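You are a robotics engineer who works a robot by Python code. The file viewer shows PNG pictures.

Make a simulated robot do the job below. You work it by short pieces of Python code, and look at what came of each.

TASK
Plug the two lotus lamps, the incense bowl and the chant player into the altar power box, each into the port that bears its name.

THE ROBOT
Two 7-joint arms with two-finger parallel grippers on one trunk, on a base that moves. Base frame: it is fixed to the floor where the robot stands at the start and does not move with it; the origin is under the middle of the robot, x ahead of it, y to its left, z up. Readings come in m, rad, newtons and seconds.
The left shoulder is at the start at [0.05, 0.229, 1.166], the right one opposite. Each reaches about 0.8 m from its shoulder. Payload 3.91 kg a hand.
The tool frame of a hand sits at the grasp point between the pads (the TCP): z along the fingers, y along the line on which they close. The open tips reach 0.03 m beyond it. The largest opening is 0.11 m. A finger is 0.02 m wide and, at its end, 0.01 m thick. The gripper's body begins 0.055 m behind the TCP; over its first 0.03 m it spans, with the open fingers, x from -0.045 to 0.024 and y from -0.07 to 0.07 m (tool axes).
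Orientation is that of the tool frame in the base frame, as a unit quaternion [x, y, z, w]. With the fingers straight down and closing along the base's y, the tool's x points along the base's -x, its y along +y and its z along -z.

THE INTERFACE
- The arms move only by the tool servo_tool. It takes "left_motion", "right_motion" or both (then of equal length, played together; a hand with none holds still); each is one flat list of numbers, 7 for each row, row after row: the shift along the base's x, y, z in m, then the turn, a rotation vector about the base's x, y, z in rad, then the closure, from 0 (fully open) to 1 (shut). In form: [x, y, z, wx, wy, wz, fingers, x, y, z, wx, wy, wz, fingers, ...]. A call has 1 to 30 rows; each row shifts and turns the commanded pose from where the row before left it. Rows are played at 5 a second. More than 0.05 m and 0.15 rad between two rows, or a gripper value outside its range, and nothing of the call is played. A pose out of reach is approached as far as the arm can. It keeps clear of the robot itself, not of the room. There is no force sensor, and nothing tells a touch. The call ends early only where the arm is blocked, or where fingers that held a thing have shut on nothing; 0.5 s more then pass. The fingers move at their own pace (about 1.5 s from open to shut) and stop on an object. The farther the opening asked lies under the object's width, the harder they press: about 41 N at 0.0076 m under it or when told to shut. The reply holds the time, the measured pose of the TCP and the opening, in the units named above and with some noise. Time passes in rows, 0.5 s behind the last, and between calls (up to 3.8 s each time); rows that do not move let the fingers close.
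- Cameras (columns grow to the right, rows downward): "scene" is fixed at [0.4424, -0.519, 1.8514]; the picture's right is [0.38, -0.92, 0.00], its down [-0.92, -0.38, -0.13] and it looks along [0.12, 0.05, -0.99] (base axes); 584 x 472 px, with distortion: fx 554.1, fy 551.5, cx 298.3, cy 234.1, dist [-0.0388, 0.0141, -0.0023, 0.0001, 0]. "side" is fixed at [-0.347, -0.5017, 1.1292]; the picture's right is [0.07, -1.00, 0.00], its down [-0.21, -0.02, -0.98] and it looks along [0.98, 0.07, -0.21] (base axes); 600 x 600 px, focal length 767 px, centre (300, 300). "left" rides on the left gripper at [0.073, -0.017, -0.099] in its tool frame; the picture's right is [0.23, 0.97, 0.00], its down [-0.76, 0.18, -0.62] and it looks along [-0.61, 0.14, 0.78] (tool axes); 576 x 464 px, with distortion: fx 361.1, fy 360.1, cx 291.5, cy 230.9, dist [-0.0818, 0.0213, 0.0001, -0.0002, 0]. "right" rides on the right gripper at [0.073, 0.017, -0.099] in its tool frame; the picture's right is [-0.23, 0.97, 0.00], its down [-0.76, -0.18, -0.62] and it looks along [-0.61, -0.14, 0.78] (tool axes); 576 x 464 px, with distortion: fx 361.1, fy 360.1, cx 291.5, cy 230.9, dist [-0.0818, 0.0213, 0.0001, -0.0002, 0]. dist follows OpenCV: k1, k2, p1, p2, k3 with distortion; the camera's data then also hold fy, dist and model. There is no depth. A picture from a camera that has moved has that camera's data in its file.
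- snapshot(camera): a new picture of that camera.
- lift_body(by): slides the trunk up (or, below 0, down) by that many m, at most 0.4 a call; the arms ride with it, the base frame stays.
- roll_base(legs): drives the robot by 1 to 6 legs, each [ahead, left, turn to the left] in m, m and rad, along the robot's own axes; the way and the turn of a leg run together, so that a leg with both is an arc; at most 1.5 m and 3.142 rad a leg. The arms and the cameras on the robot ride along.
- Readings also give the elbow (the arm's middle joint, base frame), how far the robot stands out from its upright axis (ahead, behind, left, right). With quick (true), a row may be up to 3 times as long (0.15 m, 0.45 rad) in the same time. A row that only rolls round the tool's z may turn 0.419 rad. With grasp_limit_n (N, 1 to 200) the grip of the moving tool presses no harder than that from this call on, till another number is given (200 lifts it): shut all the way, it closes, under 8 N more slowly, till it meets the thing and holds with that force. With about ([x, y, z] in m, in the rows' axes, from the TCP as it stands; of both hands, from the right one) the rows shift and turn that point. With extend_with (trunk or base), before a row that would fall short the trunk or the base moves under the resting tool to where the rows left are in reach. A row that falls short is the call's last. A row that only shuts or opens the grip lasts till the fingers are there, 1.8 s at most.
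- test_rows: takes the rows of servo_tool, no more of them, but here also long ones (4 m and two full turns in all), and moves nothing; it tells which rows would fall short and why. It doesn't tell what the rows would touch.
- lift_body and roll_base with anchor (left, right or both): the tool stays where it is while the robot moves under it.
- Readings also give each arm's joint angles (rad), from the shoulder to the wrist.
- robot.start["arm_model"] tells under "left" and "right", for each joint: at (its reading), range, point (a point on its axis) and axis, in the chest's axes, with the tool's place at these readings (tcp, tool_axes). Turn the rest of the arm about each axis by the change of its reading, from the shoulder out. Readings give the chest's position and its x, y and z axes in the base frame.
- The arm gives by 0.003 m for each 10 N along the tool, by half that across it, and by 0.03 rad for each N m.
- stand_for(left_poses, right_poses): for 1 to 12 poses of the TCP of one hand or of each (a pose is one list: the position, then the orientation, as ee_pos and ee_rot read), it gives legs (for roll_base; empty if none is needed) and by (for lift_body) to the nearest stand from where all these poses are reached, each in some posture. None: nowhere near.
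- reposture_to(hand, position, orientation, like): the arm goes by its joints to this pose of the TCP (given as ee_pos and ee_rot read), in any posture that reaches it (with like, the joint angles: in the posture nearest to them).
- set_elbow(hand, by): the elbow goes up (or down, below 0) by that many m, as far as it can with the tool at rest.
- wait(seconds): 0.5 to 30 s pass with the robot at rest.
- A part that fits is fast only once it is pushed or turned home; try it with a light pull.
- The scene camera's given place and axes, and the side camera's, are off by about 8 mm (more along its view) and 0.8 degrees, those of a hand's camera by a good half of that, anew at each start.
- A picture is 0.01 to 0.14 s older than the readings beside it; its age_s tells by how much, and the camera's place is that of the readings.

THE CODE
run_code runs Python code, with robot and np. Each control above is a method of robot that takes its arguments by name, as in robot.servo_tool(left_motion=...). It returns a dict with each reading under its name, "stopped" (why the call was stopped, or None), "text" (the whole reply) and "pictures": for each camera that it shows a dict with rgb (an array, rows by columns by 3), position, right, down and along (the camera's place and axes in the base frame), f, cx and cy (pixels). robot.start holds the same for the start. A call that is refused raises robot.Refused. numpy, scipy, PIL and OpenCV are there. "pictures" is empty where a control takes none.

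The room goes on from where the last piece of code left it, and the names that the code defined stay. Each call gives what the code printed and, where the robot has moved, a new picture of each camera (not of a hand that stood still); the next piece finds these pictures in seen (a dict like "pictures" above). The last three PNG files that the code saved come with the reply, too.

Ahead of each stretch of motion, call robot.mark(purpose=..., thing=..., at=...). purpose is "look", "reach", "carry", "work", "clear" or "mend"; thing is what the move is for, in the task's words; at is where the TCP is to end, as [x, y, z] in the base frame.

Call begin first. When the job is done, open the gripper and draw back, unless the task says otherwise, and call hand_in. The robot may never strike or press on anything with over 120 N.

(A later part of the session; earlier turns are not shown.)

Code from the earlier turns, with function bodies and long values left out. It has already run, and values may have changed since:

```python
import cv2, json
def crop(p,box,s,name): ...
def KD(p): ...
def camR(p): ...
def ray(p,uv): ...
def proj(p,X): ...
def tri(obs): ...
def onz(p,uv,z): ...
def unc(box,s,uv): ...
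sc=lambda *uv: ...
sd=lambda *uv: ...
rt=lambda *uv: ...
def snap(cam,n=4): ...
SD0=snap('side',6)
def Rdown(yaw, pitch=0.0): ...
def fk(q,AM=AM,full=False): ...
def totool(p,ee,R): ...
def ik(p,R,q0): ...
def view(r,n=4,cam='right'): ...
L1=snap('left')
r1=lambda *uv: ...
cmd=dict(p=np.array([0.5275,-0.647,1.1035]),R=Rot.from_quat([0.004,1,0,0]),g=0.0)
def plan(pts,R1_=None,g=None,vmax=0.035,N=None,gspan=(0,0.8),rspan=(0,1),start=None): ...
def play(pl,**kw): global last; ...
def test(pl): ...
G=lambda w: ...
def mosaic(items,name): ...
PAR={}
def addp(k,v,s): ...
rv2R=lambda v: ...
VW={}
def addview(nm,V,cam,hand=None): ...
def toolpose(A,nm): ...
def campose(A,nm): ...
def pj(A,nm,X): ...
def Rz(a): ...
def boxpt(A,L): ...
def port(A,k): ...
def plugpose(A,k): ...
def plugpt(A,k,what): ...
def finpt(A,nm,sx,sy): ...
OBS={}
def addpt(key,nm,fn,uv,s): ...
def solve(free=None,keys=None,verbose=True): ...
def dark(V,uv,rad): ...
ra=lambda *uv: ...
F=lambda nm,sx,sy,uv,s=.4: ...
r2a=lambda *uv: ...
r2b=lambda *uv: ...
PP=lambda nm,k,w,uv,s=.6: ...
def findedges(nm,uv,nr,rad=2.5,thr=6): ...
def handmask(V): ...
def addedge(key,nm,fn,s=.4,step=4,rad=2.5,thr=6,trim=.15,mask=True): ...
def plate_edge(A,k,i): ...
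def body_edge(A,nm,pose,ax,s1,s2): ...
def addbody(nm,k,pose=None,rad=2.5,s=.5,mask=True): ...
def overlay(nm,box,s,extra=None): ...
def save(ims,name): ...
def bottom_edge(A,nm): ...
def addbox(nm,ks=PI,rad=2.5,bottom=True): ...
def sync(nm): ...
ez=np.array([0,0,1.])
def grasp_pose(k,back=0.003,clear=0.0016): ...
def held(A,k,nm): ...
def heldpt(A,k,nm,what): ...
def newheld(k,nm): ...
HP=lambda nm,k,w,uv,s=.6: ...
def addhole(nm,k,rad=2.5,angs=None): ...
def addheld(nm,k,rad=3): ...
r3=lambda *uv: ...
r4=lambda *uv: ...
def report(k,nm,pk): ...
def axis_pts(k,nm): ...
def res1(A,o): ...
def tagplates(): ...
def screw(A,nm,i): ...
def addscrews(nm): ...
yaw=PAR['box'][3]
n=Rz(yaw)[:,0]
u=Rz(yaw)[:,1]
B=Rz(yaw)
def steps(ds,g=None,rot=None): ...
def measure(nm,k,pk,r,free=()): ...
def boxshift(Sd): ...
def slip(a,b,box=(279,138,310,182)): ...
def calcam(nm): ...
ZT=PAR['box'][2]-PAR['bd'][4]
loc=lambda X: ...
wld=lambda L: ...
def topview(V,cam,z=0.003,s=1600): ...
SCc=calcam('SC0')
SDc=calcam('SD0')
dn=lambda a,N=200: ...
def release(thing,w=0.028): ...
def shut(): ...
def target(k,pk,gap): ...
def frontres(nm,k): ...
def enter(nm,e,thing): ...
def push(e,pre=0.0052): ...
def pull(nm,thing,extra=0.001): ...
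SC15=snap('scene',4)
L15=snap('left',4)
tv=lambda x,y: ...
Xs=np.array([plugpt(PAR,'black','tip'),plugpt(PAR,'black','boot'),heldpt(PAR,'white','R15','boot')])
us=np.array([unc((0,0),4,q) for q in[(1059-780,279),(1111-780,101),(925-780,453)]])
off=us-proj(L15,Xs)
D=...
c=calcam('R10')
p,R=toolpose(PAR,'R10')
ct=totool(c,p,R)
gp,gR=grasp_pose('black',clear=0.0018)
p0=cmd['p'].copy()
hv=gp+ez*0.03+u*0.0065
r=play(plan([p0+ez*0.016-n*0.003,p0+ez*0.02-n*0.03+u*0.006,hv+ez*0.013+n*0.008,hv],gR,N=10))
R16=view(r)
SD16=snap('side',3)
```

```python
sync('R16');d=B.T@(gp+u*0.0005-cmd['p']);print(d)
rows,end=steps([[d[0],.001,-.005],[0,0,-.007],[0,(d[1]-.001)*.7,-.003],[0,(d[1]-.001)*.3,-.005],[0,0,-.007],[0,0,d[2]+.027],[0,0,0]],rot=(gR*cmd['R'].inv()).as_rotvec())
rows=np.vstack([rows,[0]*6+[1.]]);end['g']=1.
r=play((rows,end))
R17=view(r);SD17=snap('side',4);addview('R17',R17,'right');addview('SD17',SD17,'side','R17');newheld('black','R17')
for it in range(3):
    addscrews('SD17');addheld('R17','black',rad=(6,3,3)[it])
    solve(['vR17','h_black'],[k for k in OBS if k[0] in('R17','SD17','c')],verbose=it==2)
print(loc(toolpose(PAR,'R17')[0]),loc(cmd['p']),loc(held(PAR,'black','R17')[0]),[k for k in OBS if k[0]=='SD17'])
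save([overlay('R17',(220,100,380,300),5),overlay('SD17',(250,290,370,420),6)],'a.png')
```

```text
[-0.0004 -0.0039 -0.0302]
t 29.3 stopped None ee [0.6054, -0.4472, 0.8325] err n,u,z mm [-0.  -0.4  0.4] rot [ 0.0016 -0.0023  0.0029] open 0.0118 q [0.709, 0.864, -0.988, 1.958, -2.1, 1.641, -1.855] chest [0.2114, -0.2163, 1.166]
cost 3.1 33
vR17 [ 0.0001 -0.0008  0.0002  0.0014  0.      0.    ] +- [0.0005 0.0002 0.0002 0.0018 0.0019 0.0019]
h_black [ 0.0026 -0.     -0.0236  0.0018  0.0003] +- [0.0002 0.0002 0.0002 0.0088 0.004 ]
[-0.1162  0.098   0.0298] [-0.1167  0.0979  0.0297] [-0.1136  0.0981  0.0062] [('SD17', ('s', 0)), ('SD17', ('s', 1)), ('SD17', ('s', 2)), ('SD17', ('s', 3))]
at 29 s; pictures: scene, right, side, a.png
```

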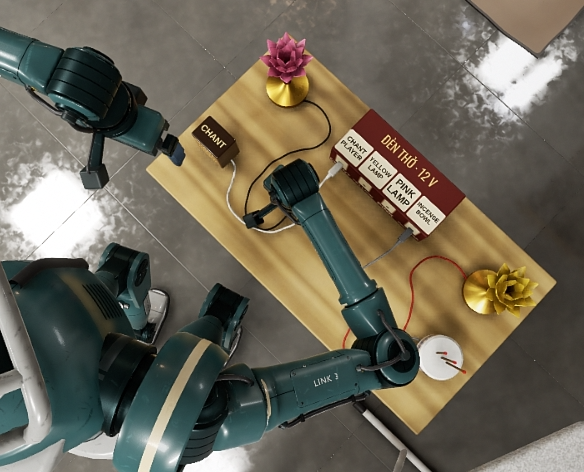

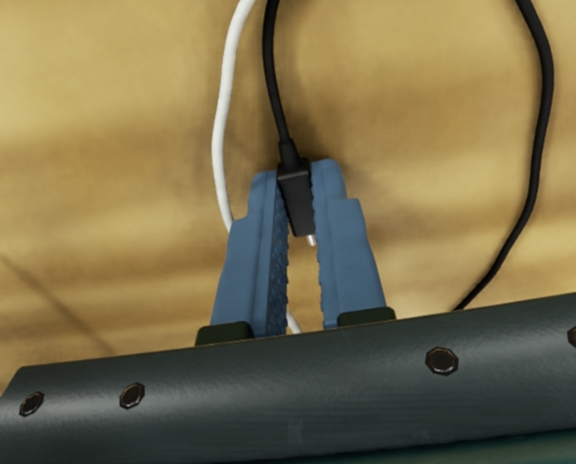

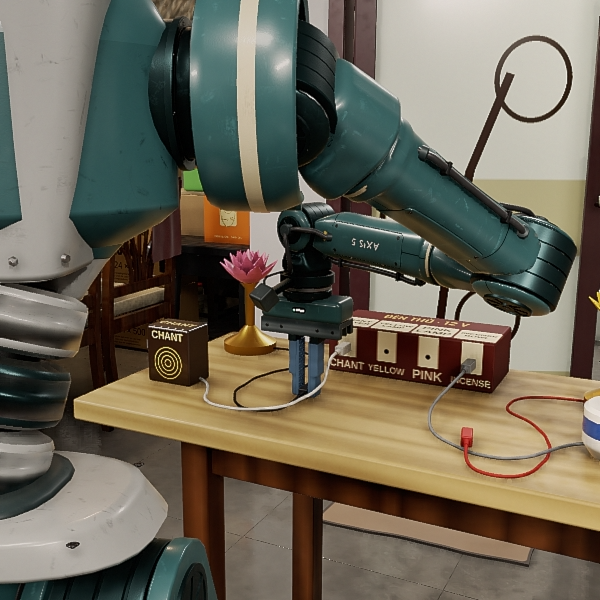

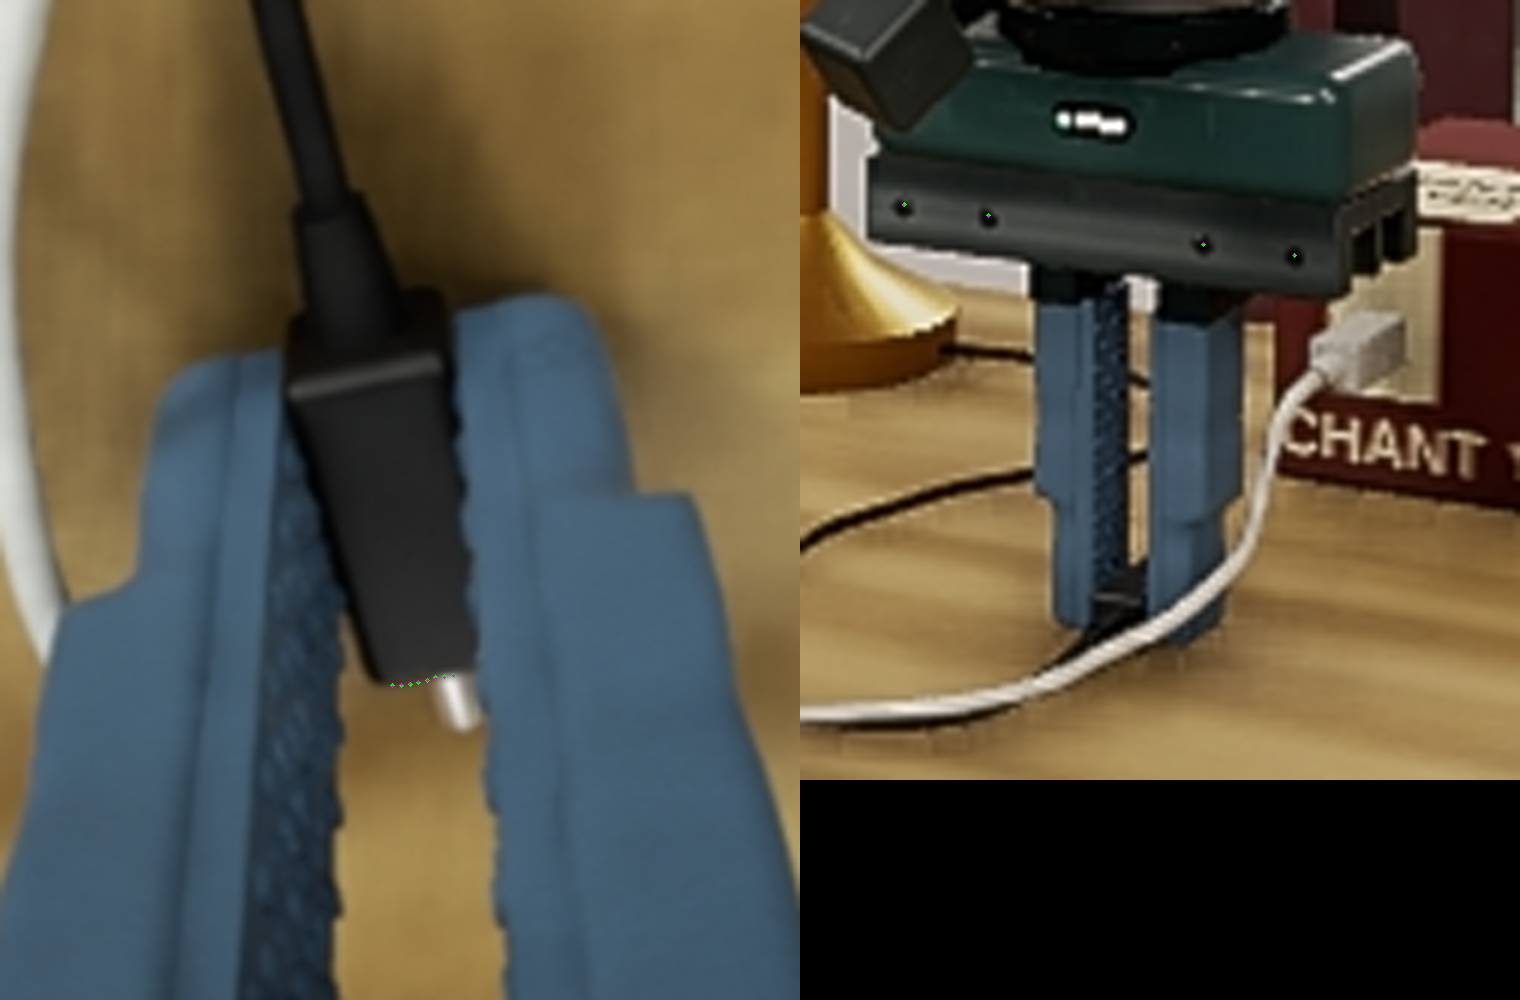

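```python
sync('R17');tg=target('black','pink',0.004);p0=cmd['p'].copy();print(loc(p0),loc(tg))
robot.mark(purpose="carry",thing="pink lotus lamp's plug",at=tg.tolist())
r=play(plan([p0+ez*0.035+n*0.004+u*0.001,p0+ez*0.058+n*0.016-u*0.03,tg-n*0.035+u*0.022+ez*0.012,tg-n*0.01,tg],Rdown(yaw),N=16))
e,a=measure('R18','black','pink',r);print(slip('R17','R18'),frontres('R18','black'))
save([overlay('R18',(60,130,576,360),2),overlay('R18',(280,220,340,275),9,axis_pts('black','R18'))],'a.png')
```

```text
[-0.1162  0.098   0.0298] [-0.0313 -0.0299  0.0633]
t 32.8 stopped None ee [0.6345, -0.5977, 0.866] err n,u,z mm [-1.3 -0.7  0.3] rot [-0.0008  0.0063 -0.0024] open 0.012 q [0.717, 1.134, -0.84, 1.761, -1.901, 1.567, -2.258] chest [0.2129, -0.2168, 1.1651]
n 188 rms 0.12 v [ 0.0005  0.0003  0.0004 -0.0008 -0.0002  0.0013] tcp-cmd mm [-0.82  0.59  0.03]
tip - port (n,u,z) mm [-4.92  0.54  0.38] plug rot [-0.0029  0.0058  0.0006]
(array([-0.5 ,  5.99]), 0.161) [0.57 0.41 0.4  0.51 0.48 0.47 0.48 0.46]
at 33 s; pictures: scene, right, side, a.png
```

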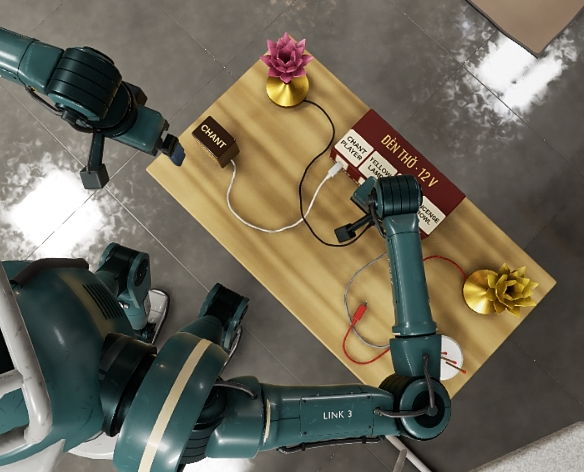

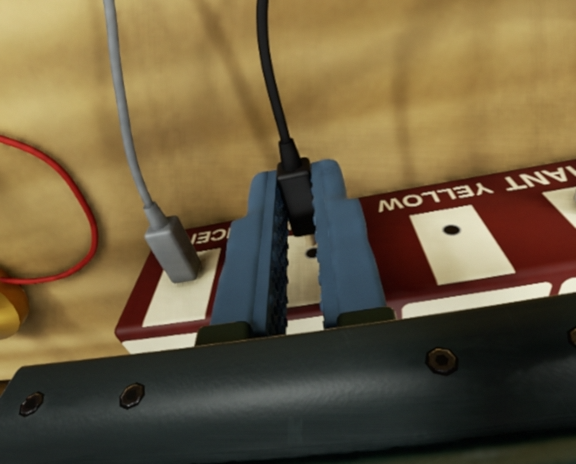

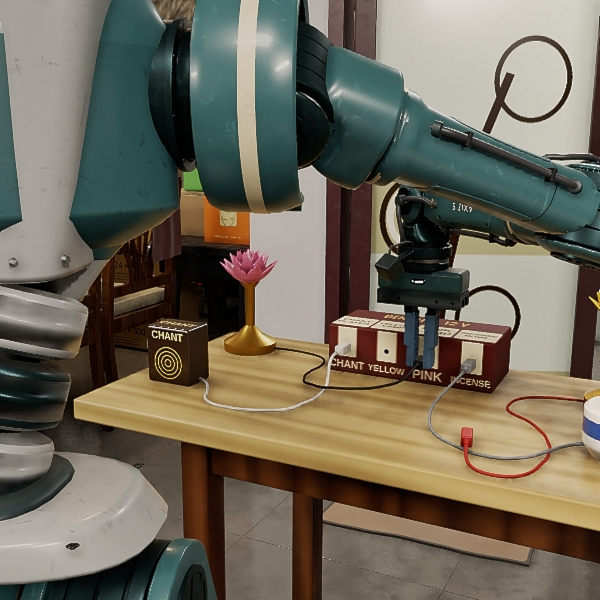

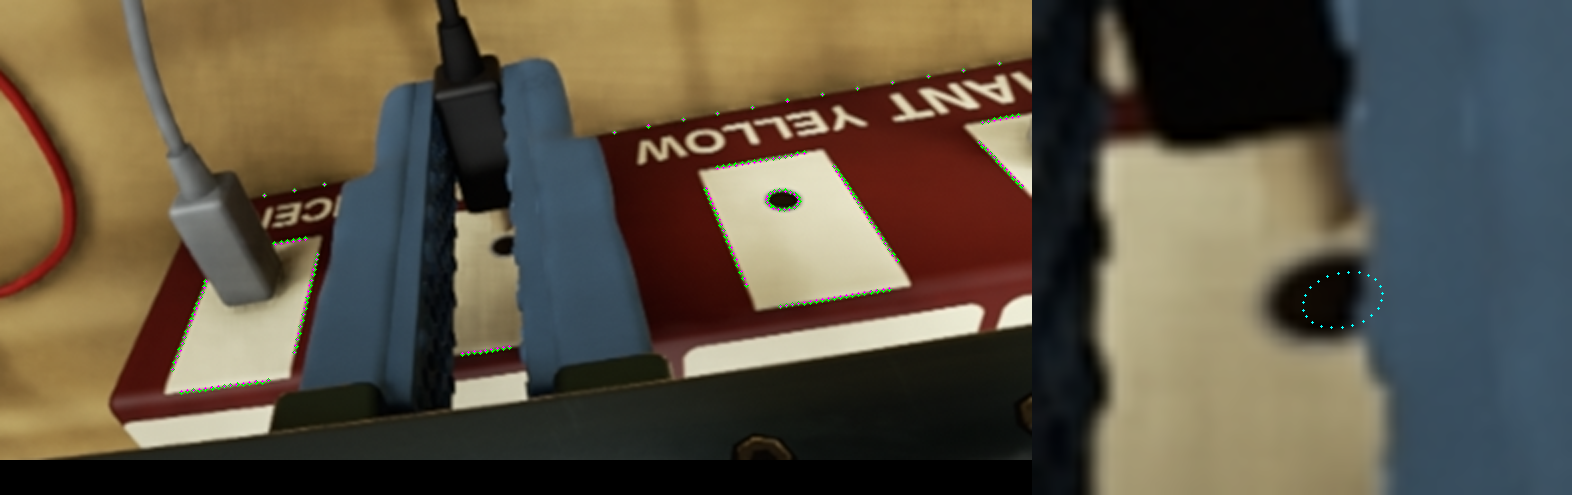

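```python
def slip(a,b,box=(279,138,310,182),ch=0):
    x0,y0,x1,y1=box;g=lambda k:VW[k]['V']['f32'][...,ch].astype(np.float32)
    W=np.array([[1,0,x0],[0,1,y0]],np.float32)
    c,W=cv2.findTransformECC(g(a)[y0:y1,x0:x1].copy(),g(b),W,cv2.MOTION_TRANSLATION,(3,100,1e-6),None,1)
    return np.round(W[:,2]-[x0,y0],2),round(c,3)
s_=slip('R17','R18');print(s_)
assert np.abs(s_[0]).max()<1.2
r=enter('R18',e,"pink lotus lamp's plug")
e,a=measure('R19','black','pink',r);print(slip('R18','R19'),frontres('R19','black'))
save([overlay('R19',(60,130,576,360),2),overlay('R19',(280,220,340,275),9)],'a.png')
```

```text
(array([-0.1 ,  0.66]), 0.826)
t 34.0 stopped None ee [0.6402, -0.6003, 0.8665] err n,u,z mm [-0.1 -1.   0.7] rot [-0.0001 -0.0005 -0.0027] open 0.012 q [0.728, 1.124, -0.841, 1.737, -1.906, 1.573, -2.272] chest [0.2127, -0.2168, 1.1651]
n 191 rms 0.14 v [-0.0007  0.0001 -0.0001 -0.0007  0.0003  0.0007] tcp-cmd mm [-0.44  0.03 -0.11]
tip - port (n,u,z) mm [ 0.58 -0.03  0.41] plug rot [-0.0039  0.0051 -0.0007]
(array([ 0.01, -0.02]), 0.999) [0.57 0.43 0.45 0.55 0.49 0.46 0.49 0.46]
at 34 s; pictures: scene, right, side, a.png
```

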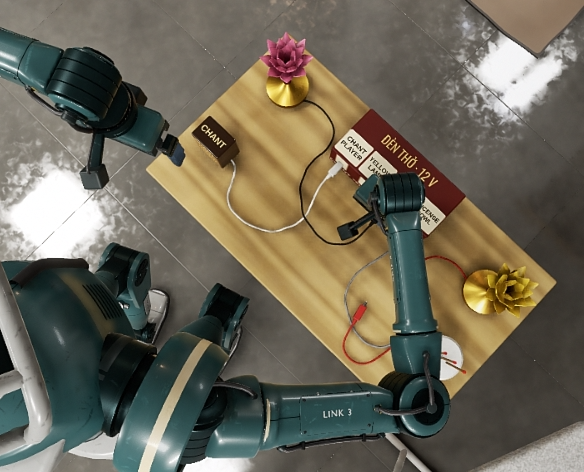

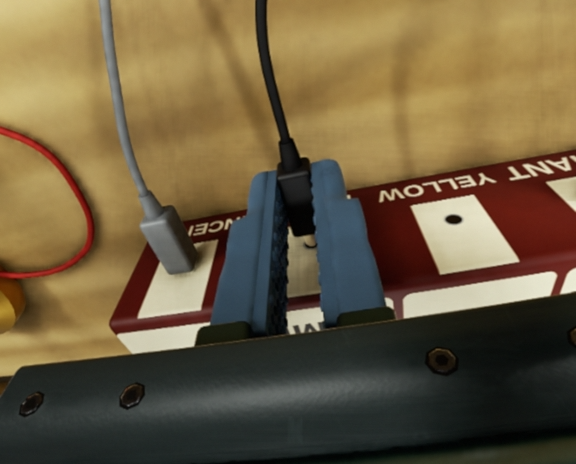

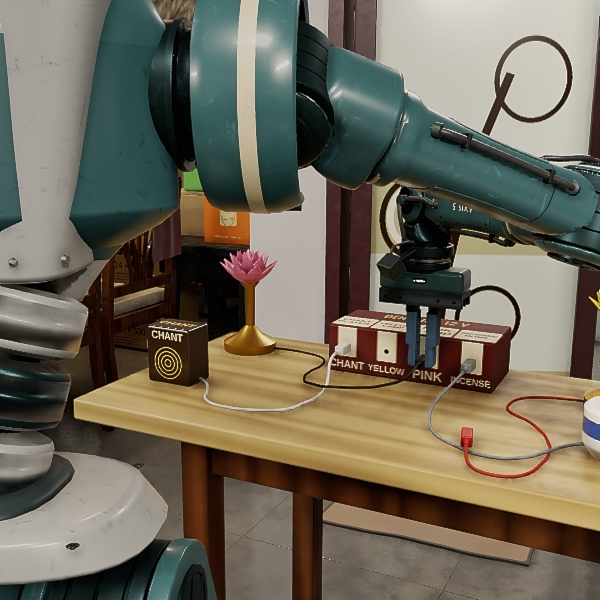

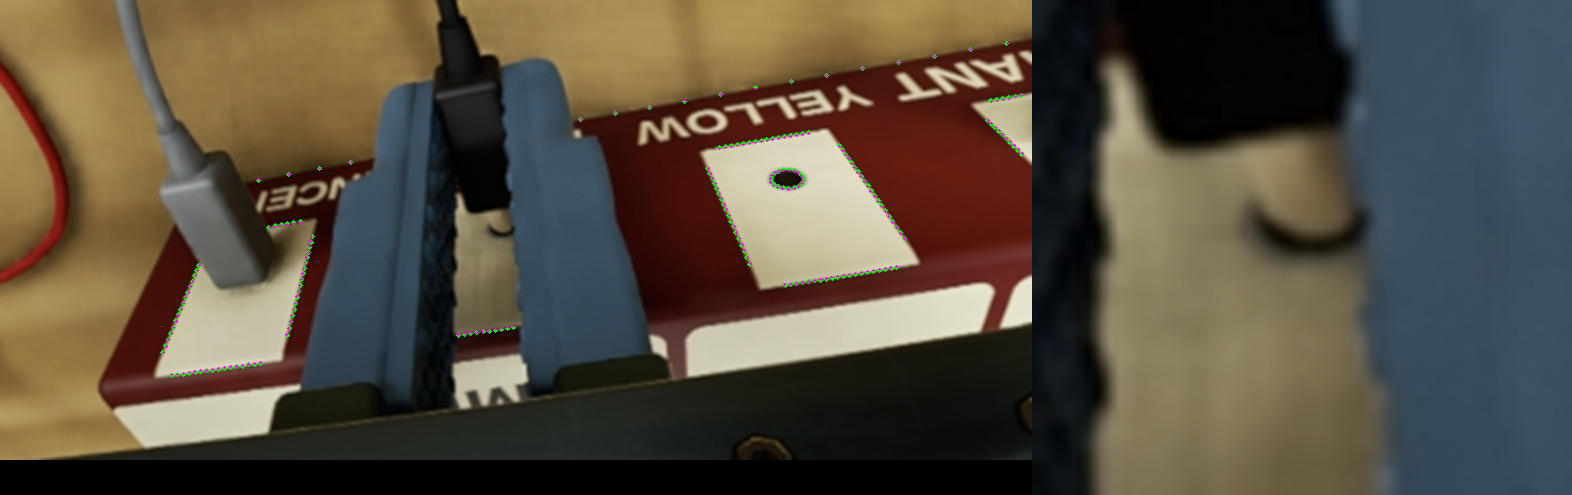

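```python
r=push(e)
e,a=measure('R20','black','pink',r);print(slip('R18','R20'),frontres('R20','black'),boxshift(VW['SD20']['V'])['yellow'])
save([overlay('R20',(60,130,576,360),2),overlay('R20',(280,220,340,275),9)],'a.png')
```

```text
t 35.6 stopped None ee [0.6484, -0.6024, 0.866] err n,u,z mm [-5.9  0.2  0.2] rot [ 0.0038  0.009  -0.0028] open 0.012 q [0.752, 1.096, -0.845, 1.682, -1.904, 1.588, -2.304] chest [0.2109, -0.2164, 1.1649]
n 180 rms 0.19 v [ 0.0001 -0.0004  0.0004 -0.0013 -0.0001 -0.    ] tcp-cmd mm [-5.18  0.05  0.05]
tip - port (n,u,z) mm [ 9.84 -0.02  0.33] plug rot [-0.0035  0.014  -0.0013]
(array([-0.02, -0.08]), 0.997) [0.65 0.57 0.44 0.4 ] [ 0.03 -0.03]
at 36 s; pictures: scene, right, side, a.png
```

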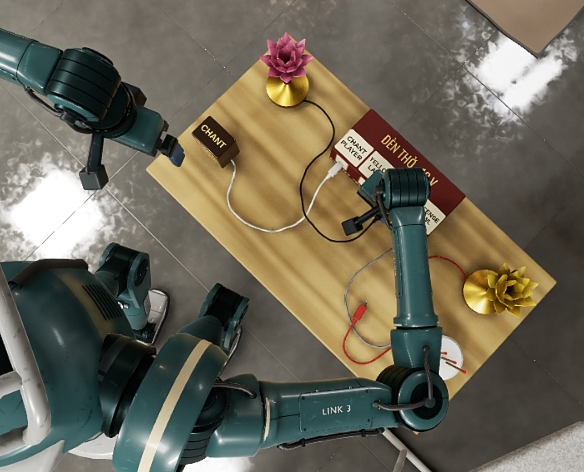

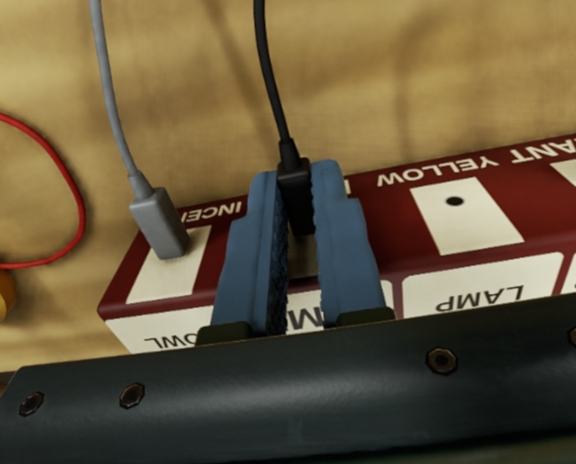

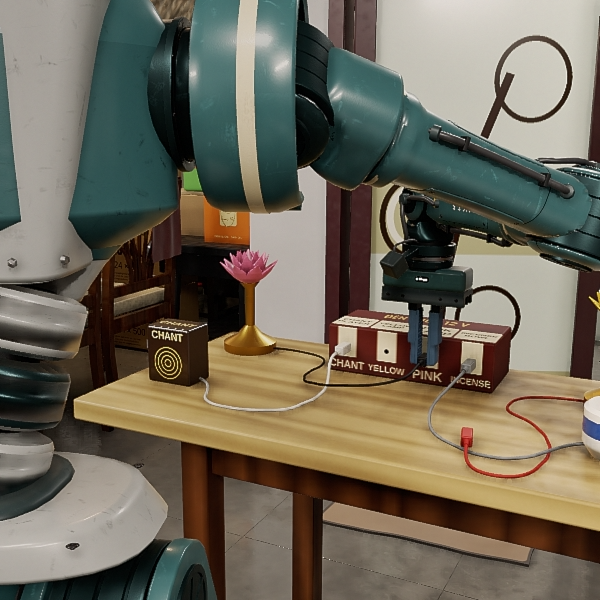

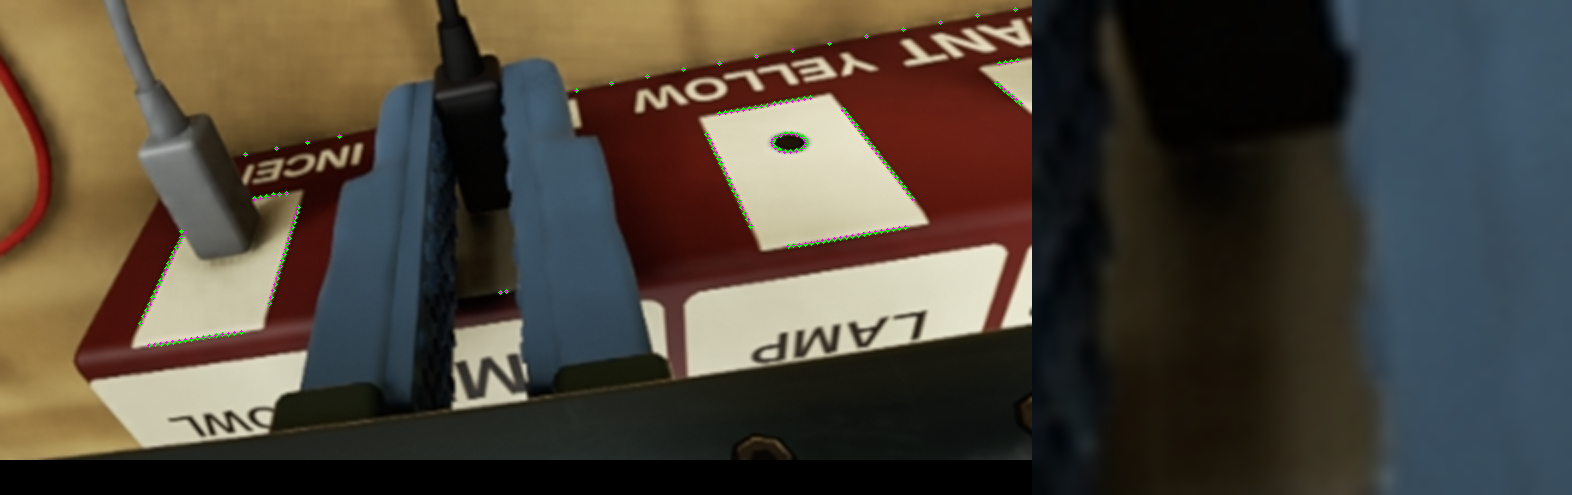

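```python
r=pull('R20',"pink lotus lamp's plug")
e,a=measure('R21','black','pink',r);print(slip('R20','R21'))
for k in('R20','R21'): print(k,dark(VW[k]['V'],pj(PAR,k,port(PAR,'yellow'))[0],13))
SC21=snap('scene',4)
save([topview(SC21,SCc)],'a.png');save([topview(SC21,SCc,s=4000)[900:1550,1650:2500]],'b.png')
mosaic([(VW['SD21']['V'],(290,335,600,490),4)],'c.png')
```

```text
t 36.4 stopped None ee [0.6481, -0.6023, 0.8657] err n,u,z mm [-0.1  0.2 -0.1] rot [-0.0032 -0.006  -0.0047] open 0.012 q [0.742, 1.107, -0.843, 1.703, -1.913, 1.574, -2.29] chest [0.2129, -0.2166, 1.165]
n 181 rms 0.17 v [-0.0004 -0.0002  0.0002  0.0002  0.0004  0.0007] tcp-cmd mm [ 0.66  0.12 -0.25]
tip - port (n,u,z) mm [ 9.86 -0.02  0.42] plug rot [-0.0027 -0.0007 -0.0043]
(array([0.01, 0.  ]), 1.0)
R20 [454.2822 200.8104]
R21 [454.241  200.4803]
at 36 s; pictures: scene, side, a.png, b.png, c.png
```

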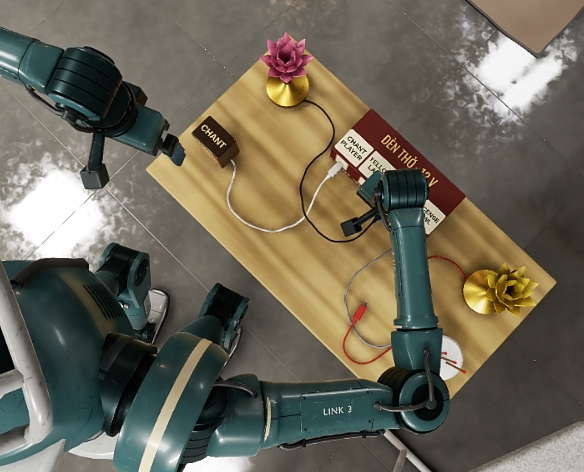

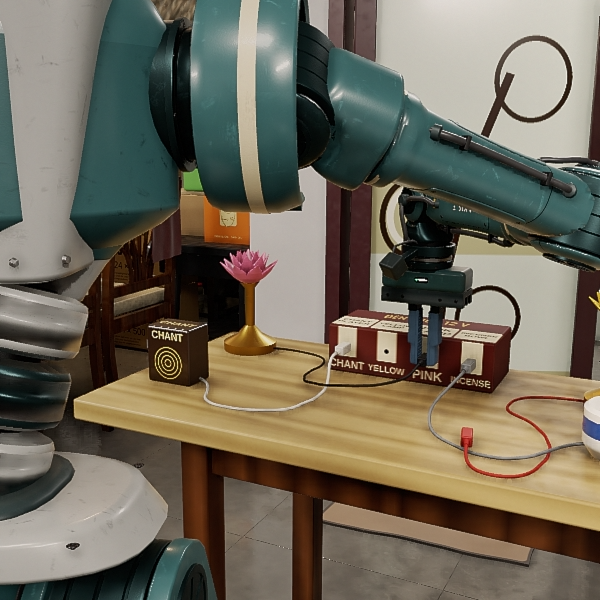

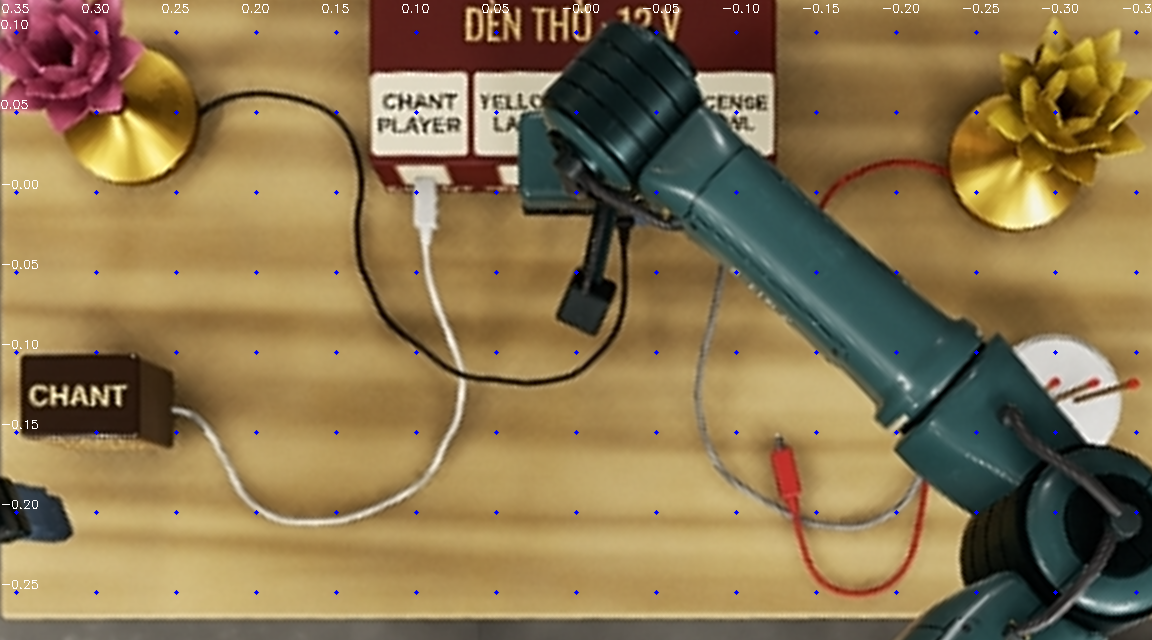

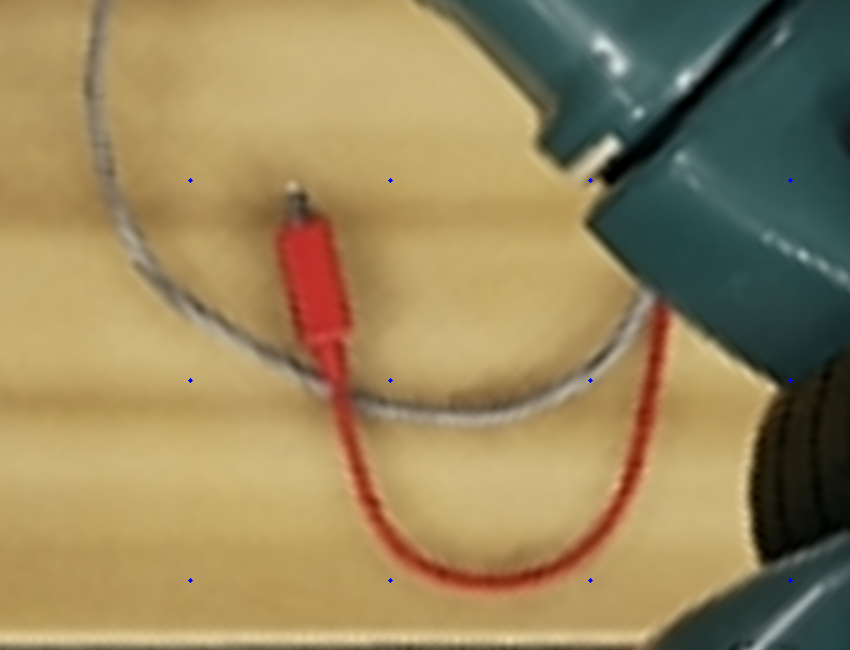

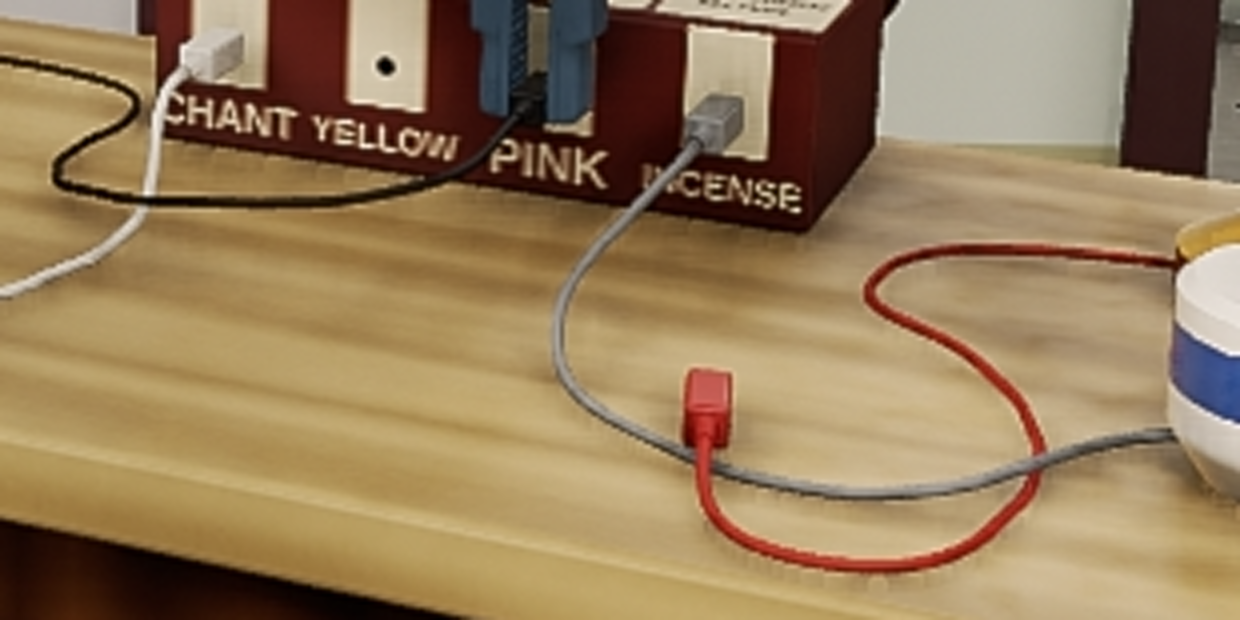

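```python
gp,gR=grasp_pose('red',back=0.002,clear=0.004);p0=cmd['p'].copy();hv=gp+ez*0.024
c_=dict(cmd);c_['g']=G(0.02)
pl=plan([p0+ez*0.016-n*0.003,p0+ez*0.022-n*0.035-u*0.018,hv+ez*0.016+n*0.012+u*0.007,hv],gR,N=13,start=c_)
t_=robot.test_rows(right_motion=[float(x) for x in np.ravel(pl[0])])['text'];print(t_);assert 'every row' in t_
release("pink lotus lamp's plug",0.02)
robot.mark(purpose="reach",thing="yellow lotus lamp's plug",at=gp.tolist())
r=play(pl)
R22=view(r);SD22=snap('side',3);addview('R22',R22,'right');addview('SD22',SD22,'side','R22')
addp('red2',PAR['red'],np.array([.003,.003,.05]))
for it in range(3):
    addbody('R22','red2',rad=(6,3,3)[it]);addscrews('SD22');addbody('SD22','red2',rad=2)
    solve(['vR22','red2'],[k for k in OBS if k[0] in('R22','SD22')],verbose=it==2)
print(PAR['red'],loc(toolpose(PAR,'R22')[0]),loc(cmd['p']))
save([overlay('R22',(180,60,420,300),4)],'a.png')
mosaic([(SD0,(445,415,495,470),10),(SD22,(445,415,495,470),10)],'b.png')
```

```text
every row is in reach
t 37.0 stopped None ee [0.6475, -0.6023, 0.8654] err n,u,z mm [-0.6 -0.  -0.4] rot [ 0.0058 -0.0016 -0.0047] open 0.0198 q [0.74, 1.11, -0.84, 1.703, -1.902, 1.571, -2.292] chest [0.2126, -0.2163, 1.165]
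t 40.0 stopped None ee [0.4613, -0.6348, 0.8572] err n,u,z mm [-0.7  0.3 -1.1] rot [ 0.0058 -0.0025 -0.0081] open 0.0198 q [0.41, 1.812, -1.021, 2.248, -1.782, 0.965, -2.398] chest [0.2126, -0.2164, 1.165]
cost 18.3 62
vR22 [-0.     -0.0006  0.001   0.0017 -0.0004  0.0004] +- [0.0004 0.0001 0.0002 0.0014 0.0019 0.0019]
red2 [ 0.4632 -0.6357 -0.1701] +- [0.0004 0.0002 0.0065]
[ 0.4638 -0.6356 -0.1702] [-0.1784 -0.1303  0.0558] [-0.178  -0.1311  0.0559]
at 40 s; pictures: scene, right, side, a.png, b.png
```

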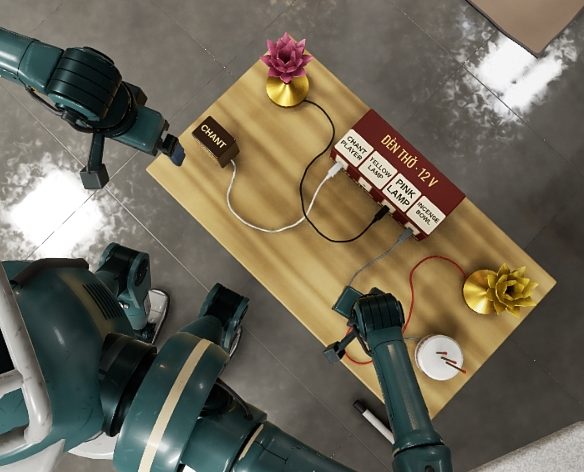

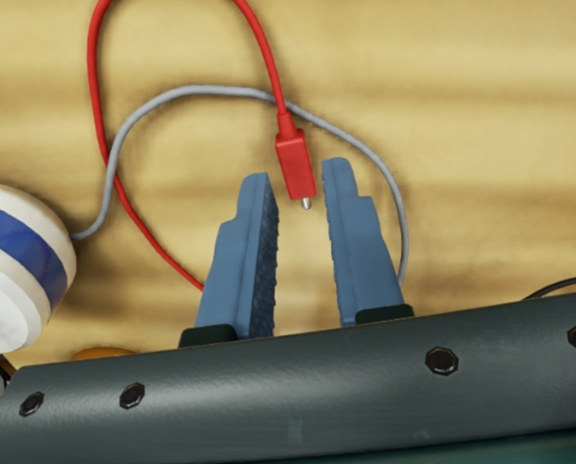

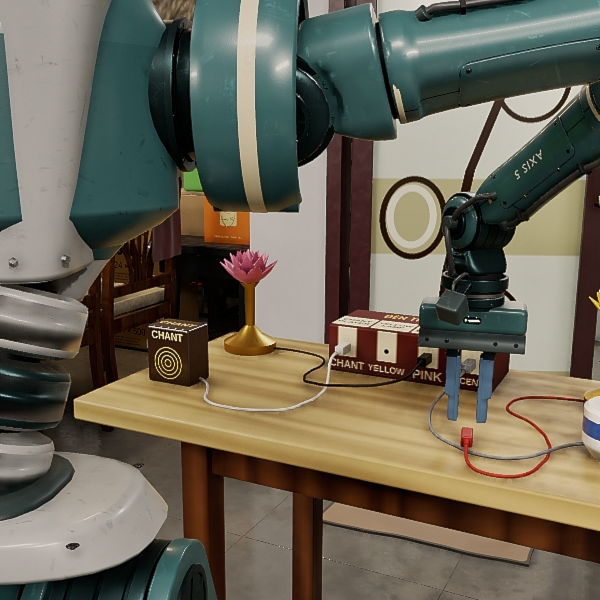

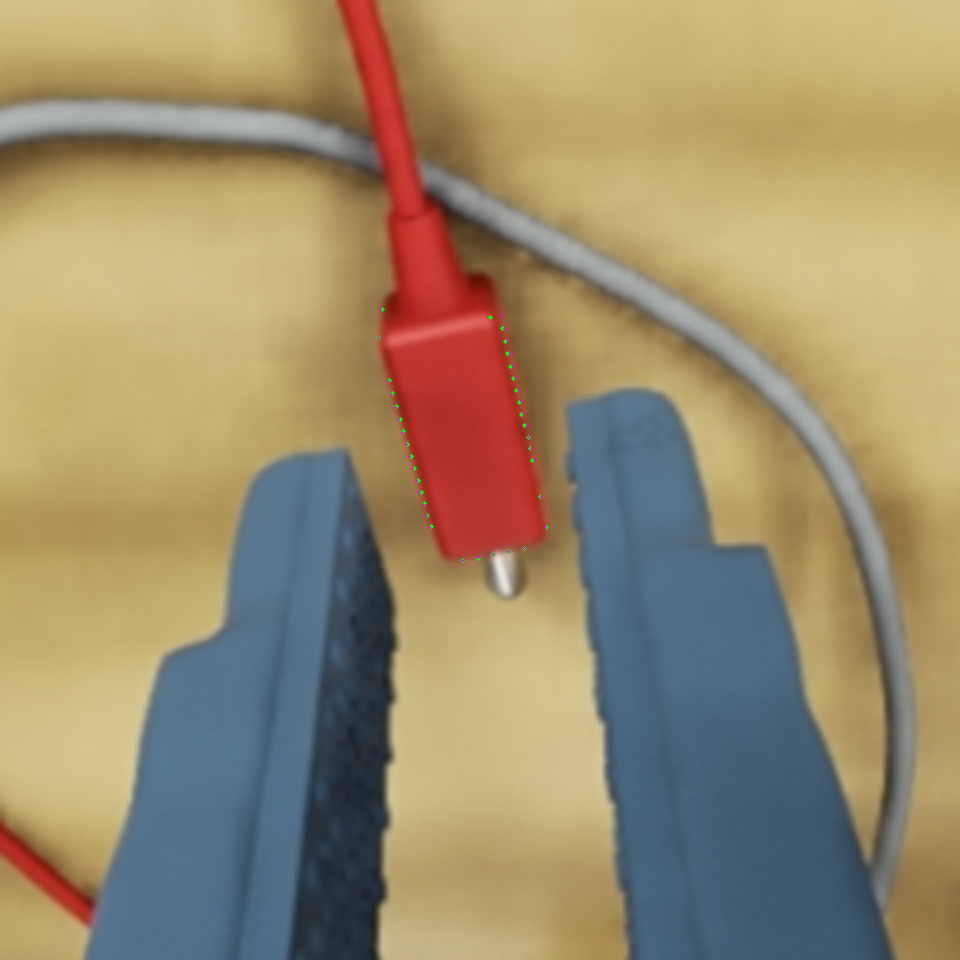

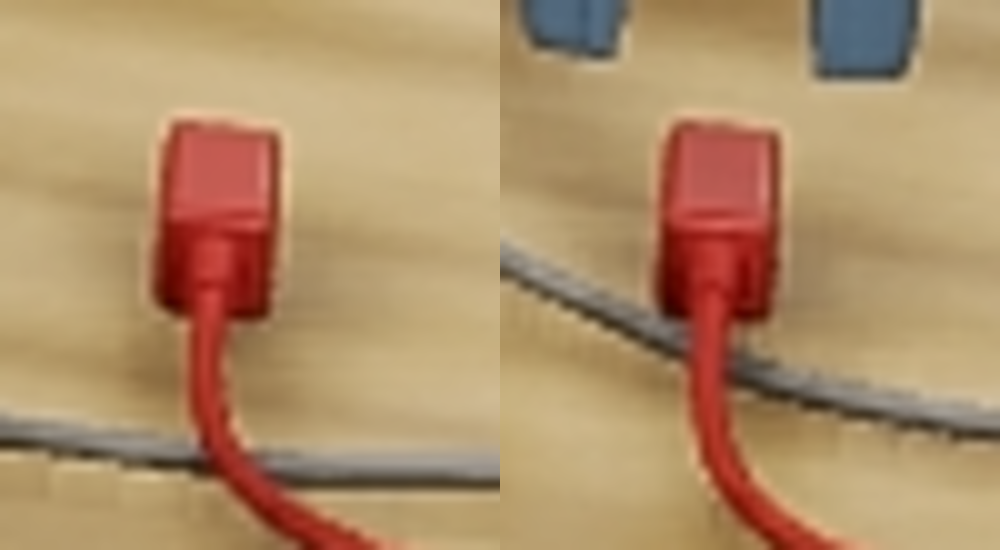

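```python
p,R=plugpose(PAR,'red2');pts=[]
for sy in(-1,1):
    for t in np.linspace(0,1,15):
        for a_,b_ in((-.0097+.0194*t,.0105),(-.0097+.0194*t,.021),(-.0097,.0105+.0105*t),(.0097,.0105+.0105*t)): pts.append(p+R@np.array([a_-0.001,sy*b_-0.0007,-0.004]))
save([overlay('R22',(220,80,380,220),6,np.array(pts))],'a.png')
```

```text
at 40 s; pictures: a.png
```

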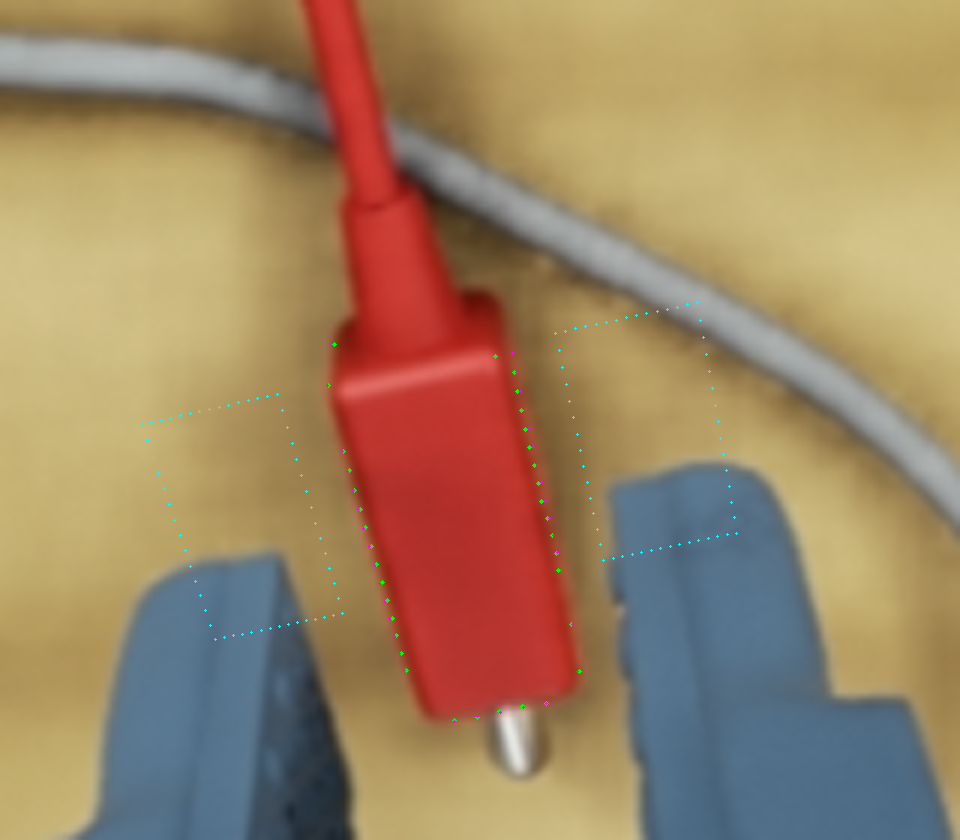

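```python
sync('R22');gp,gR=grasp_pose('red2',back=0.001,clear=0.0024);gp=gp-plugpose(PAR,'red2')[1][:,1]*0.0005
robot.mark(purpose="reach",thing="yellow lotus lamp's plug",at=gp.tolist())
rows,end=plan([gp],gR,N=4);rows=np.vstack([rows,[0]*6+[cmd['g']],[0]*6+[1.]]);end['g']=1.
r=play((rows,end))
R23=view(r);SD23=snap('side',4);addview('R23',R23,'right');addview('SD23',SD23,'side','R23');newheld('red','R23')
for it in range(3):
    addscrews('SD23');addheld('R23','red',rad=(7,3,3)[it])
    solve(['vR23','h_red'],[k for k in OBS if k[0] in('R23','SD23','c')],verbose=it==2)
print(loc(toolpose(PAR,'R23')[0]),loc(cmd['p']),loc(held(PAR,'red','R23')[0]),loc(plugpose(PAR,'red2')[0]),[k for k in OBS if k[0]=='SD23'])
save([overlay('R23',(220,100,380,300),5),overlay('SD23',(410,330,530,460),6)],'a.png')
```

```text
t 41.9 stopped None ee [0.4619, -0.6361, 0.8331] err n,u,z mm [-0.2 -0.2  0.4] rot [-0.0056  0.0045  0.004 ] open 0.0114 q [0.377, 1.745, -1.042, 2.204, -1.861, 0.953, -2.375] chest [0.2127, -0.2163, 1.165]
cost 8.5 32
vR23 [ 0.     -0.0007  0.0003  0.0009  0.0002  0.0002] +- [0.0005 0.0002 0.0002 0.0017 0.002  0.002 ]
h_red [ 0.0053  0.     -0.0243 -0.0021 -0.0002] +- [0.0003 0.0002 0.0002 0.0089 0.004 ]
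[-0.1772 -0.132   0.0305] [-0.1774 -0.1316  0.0303] [-0.172  -0.131   0.0062] [-0.1765 -0.1309  0.0062] [('SD23', ('s', 0)), ('SD23', ('s', 1)), ('SD23', ('s', 2)), ('SD23', ('s', 3))]
at 42 s; pictures: scene, right, side, a.png
```

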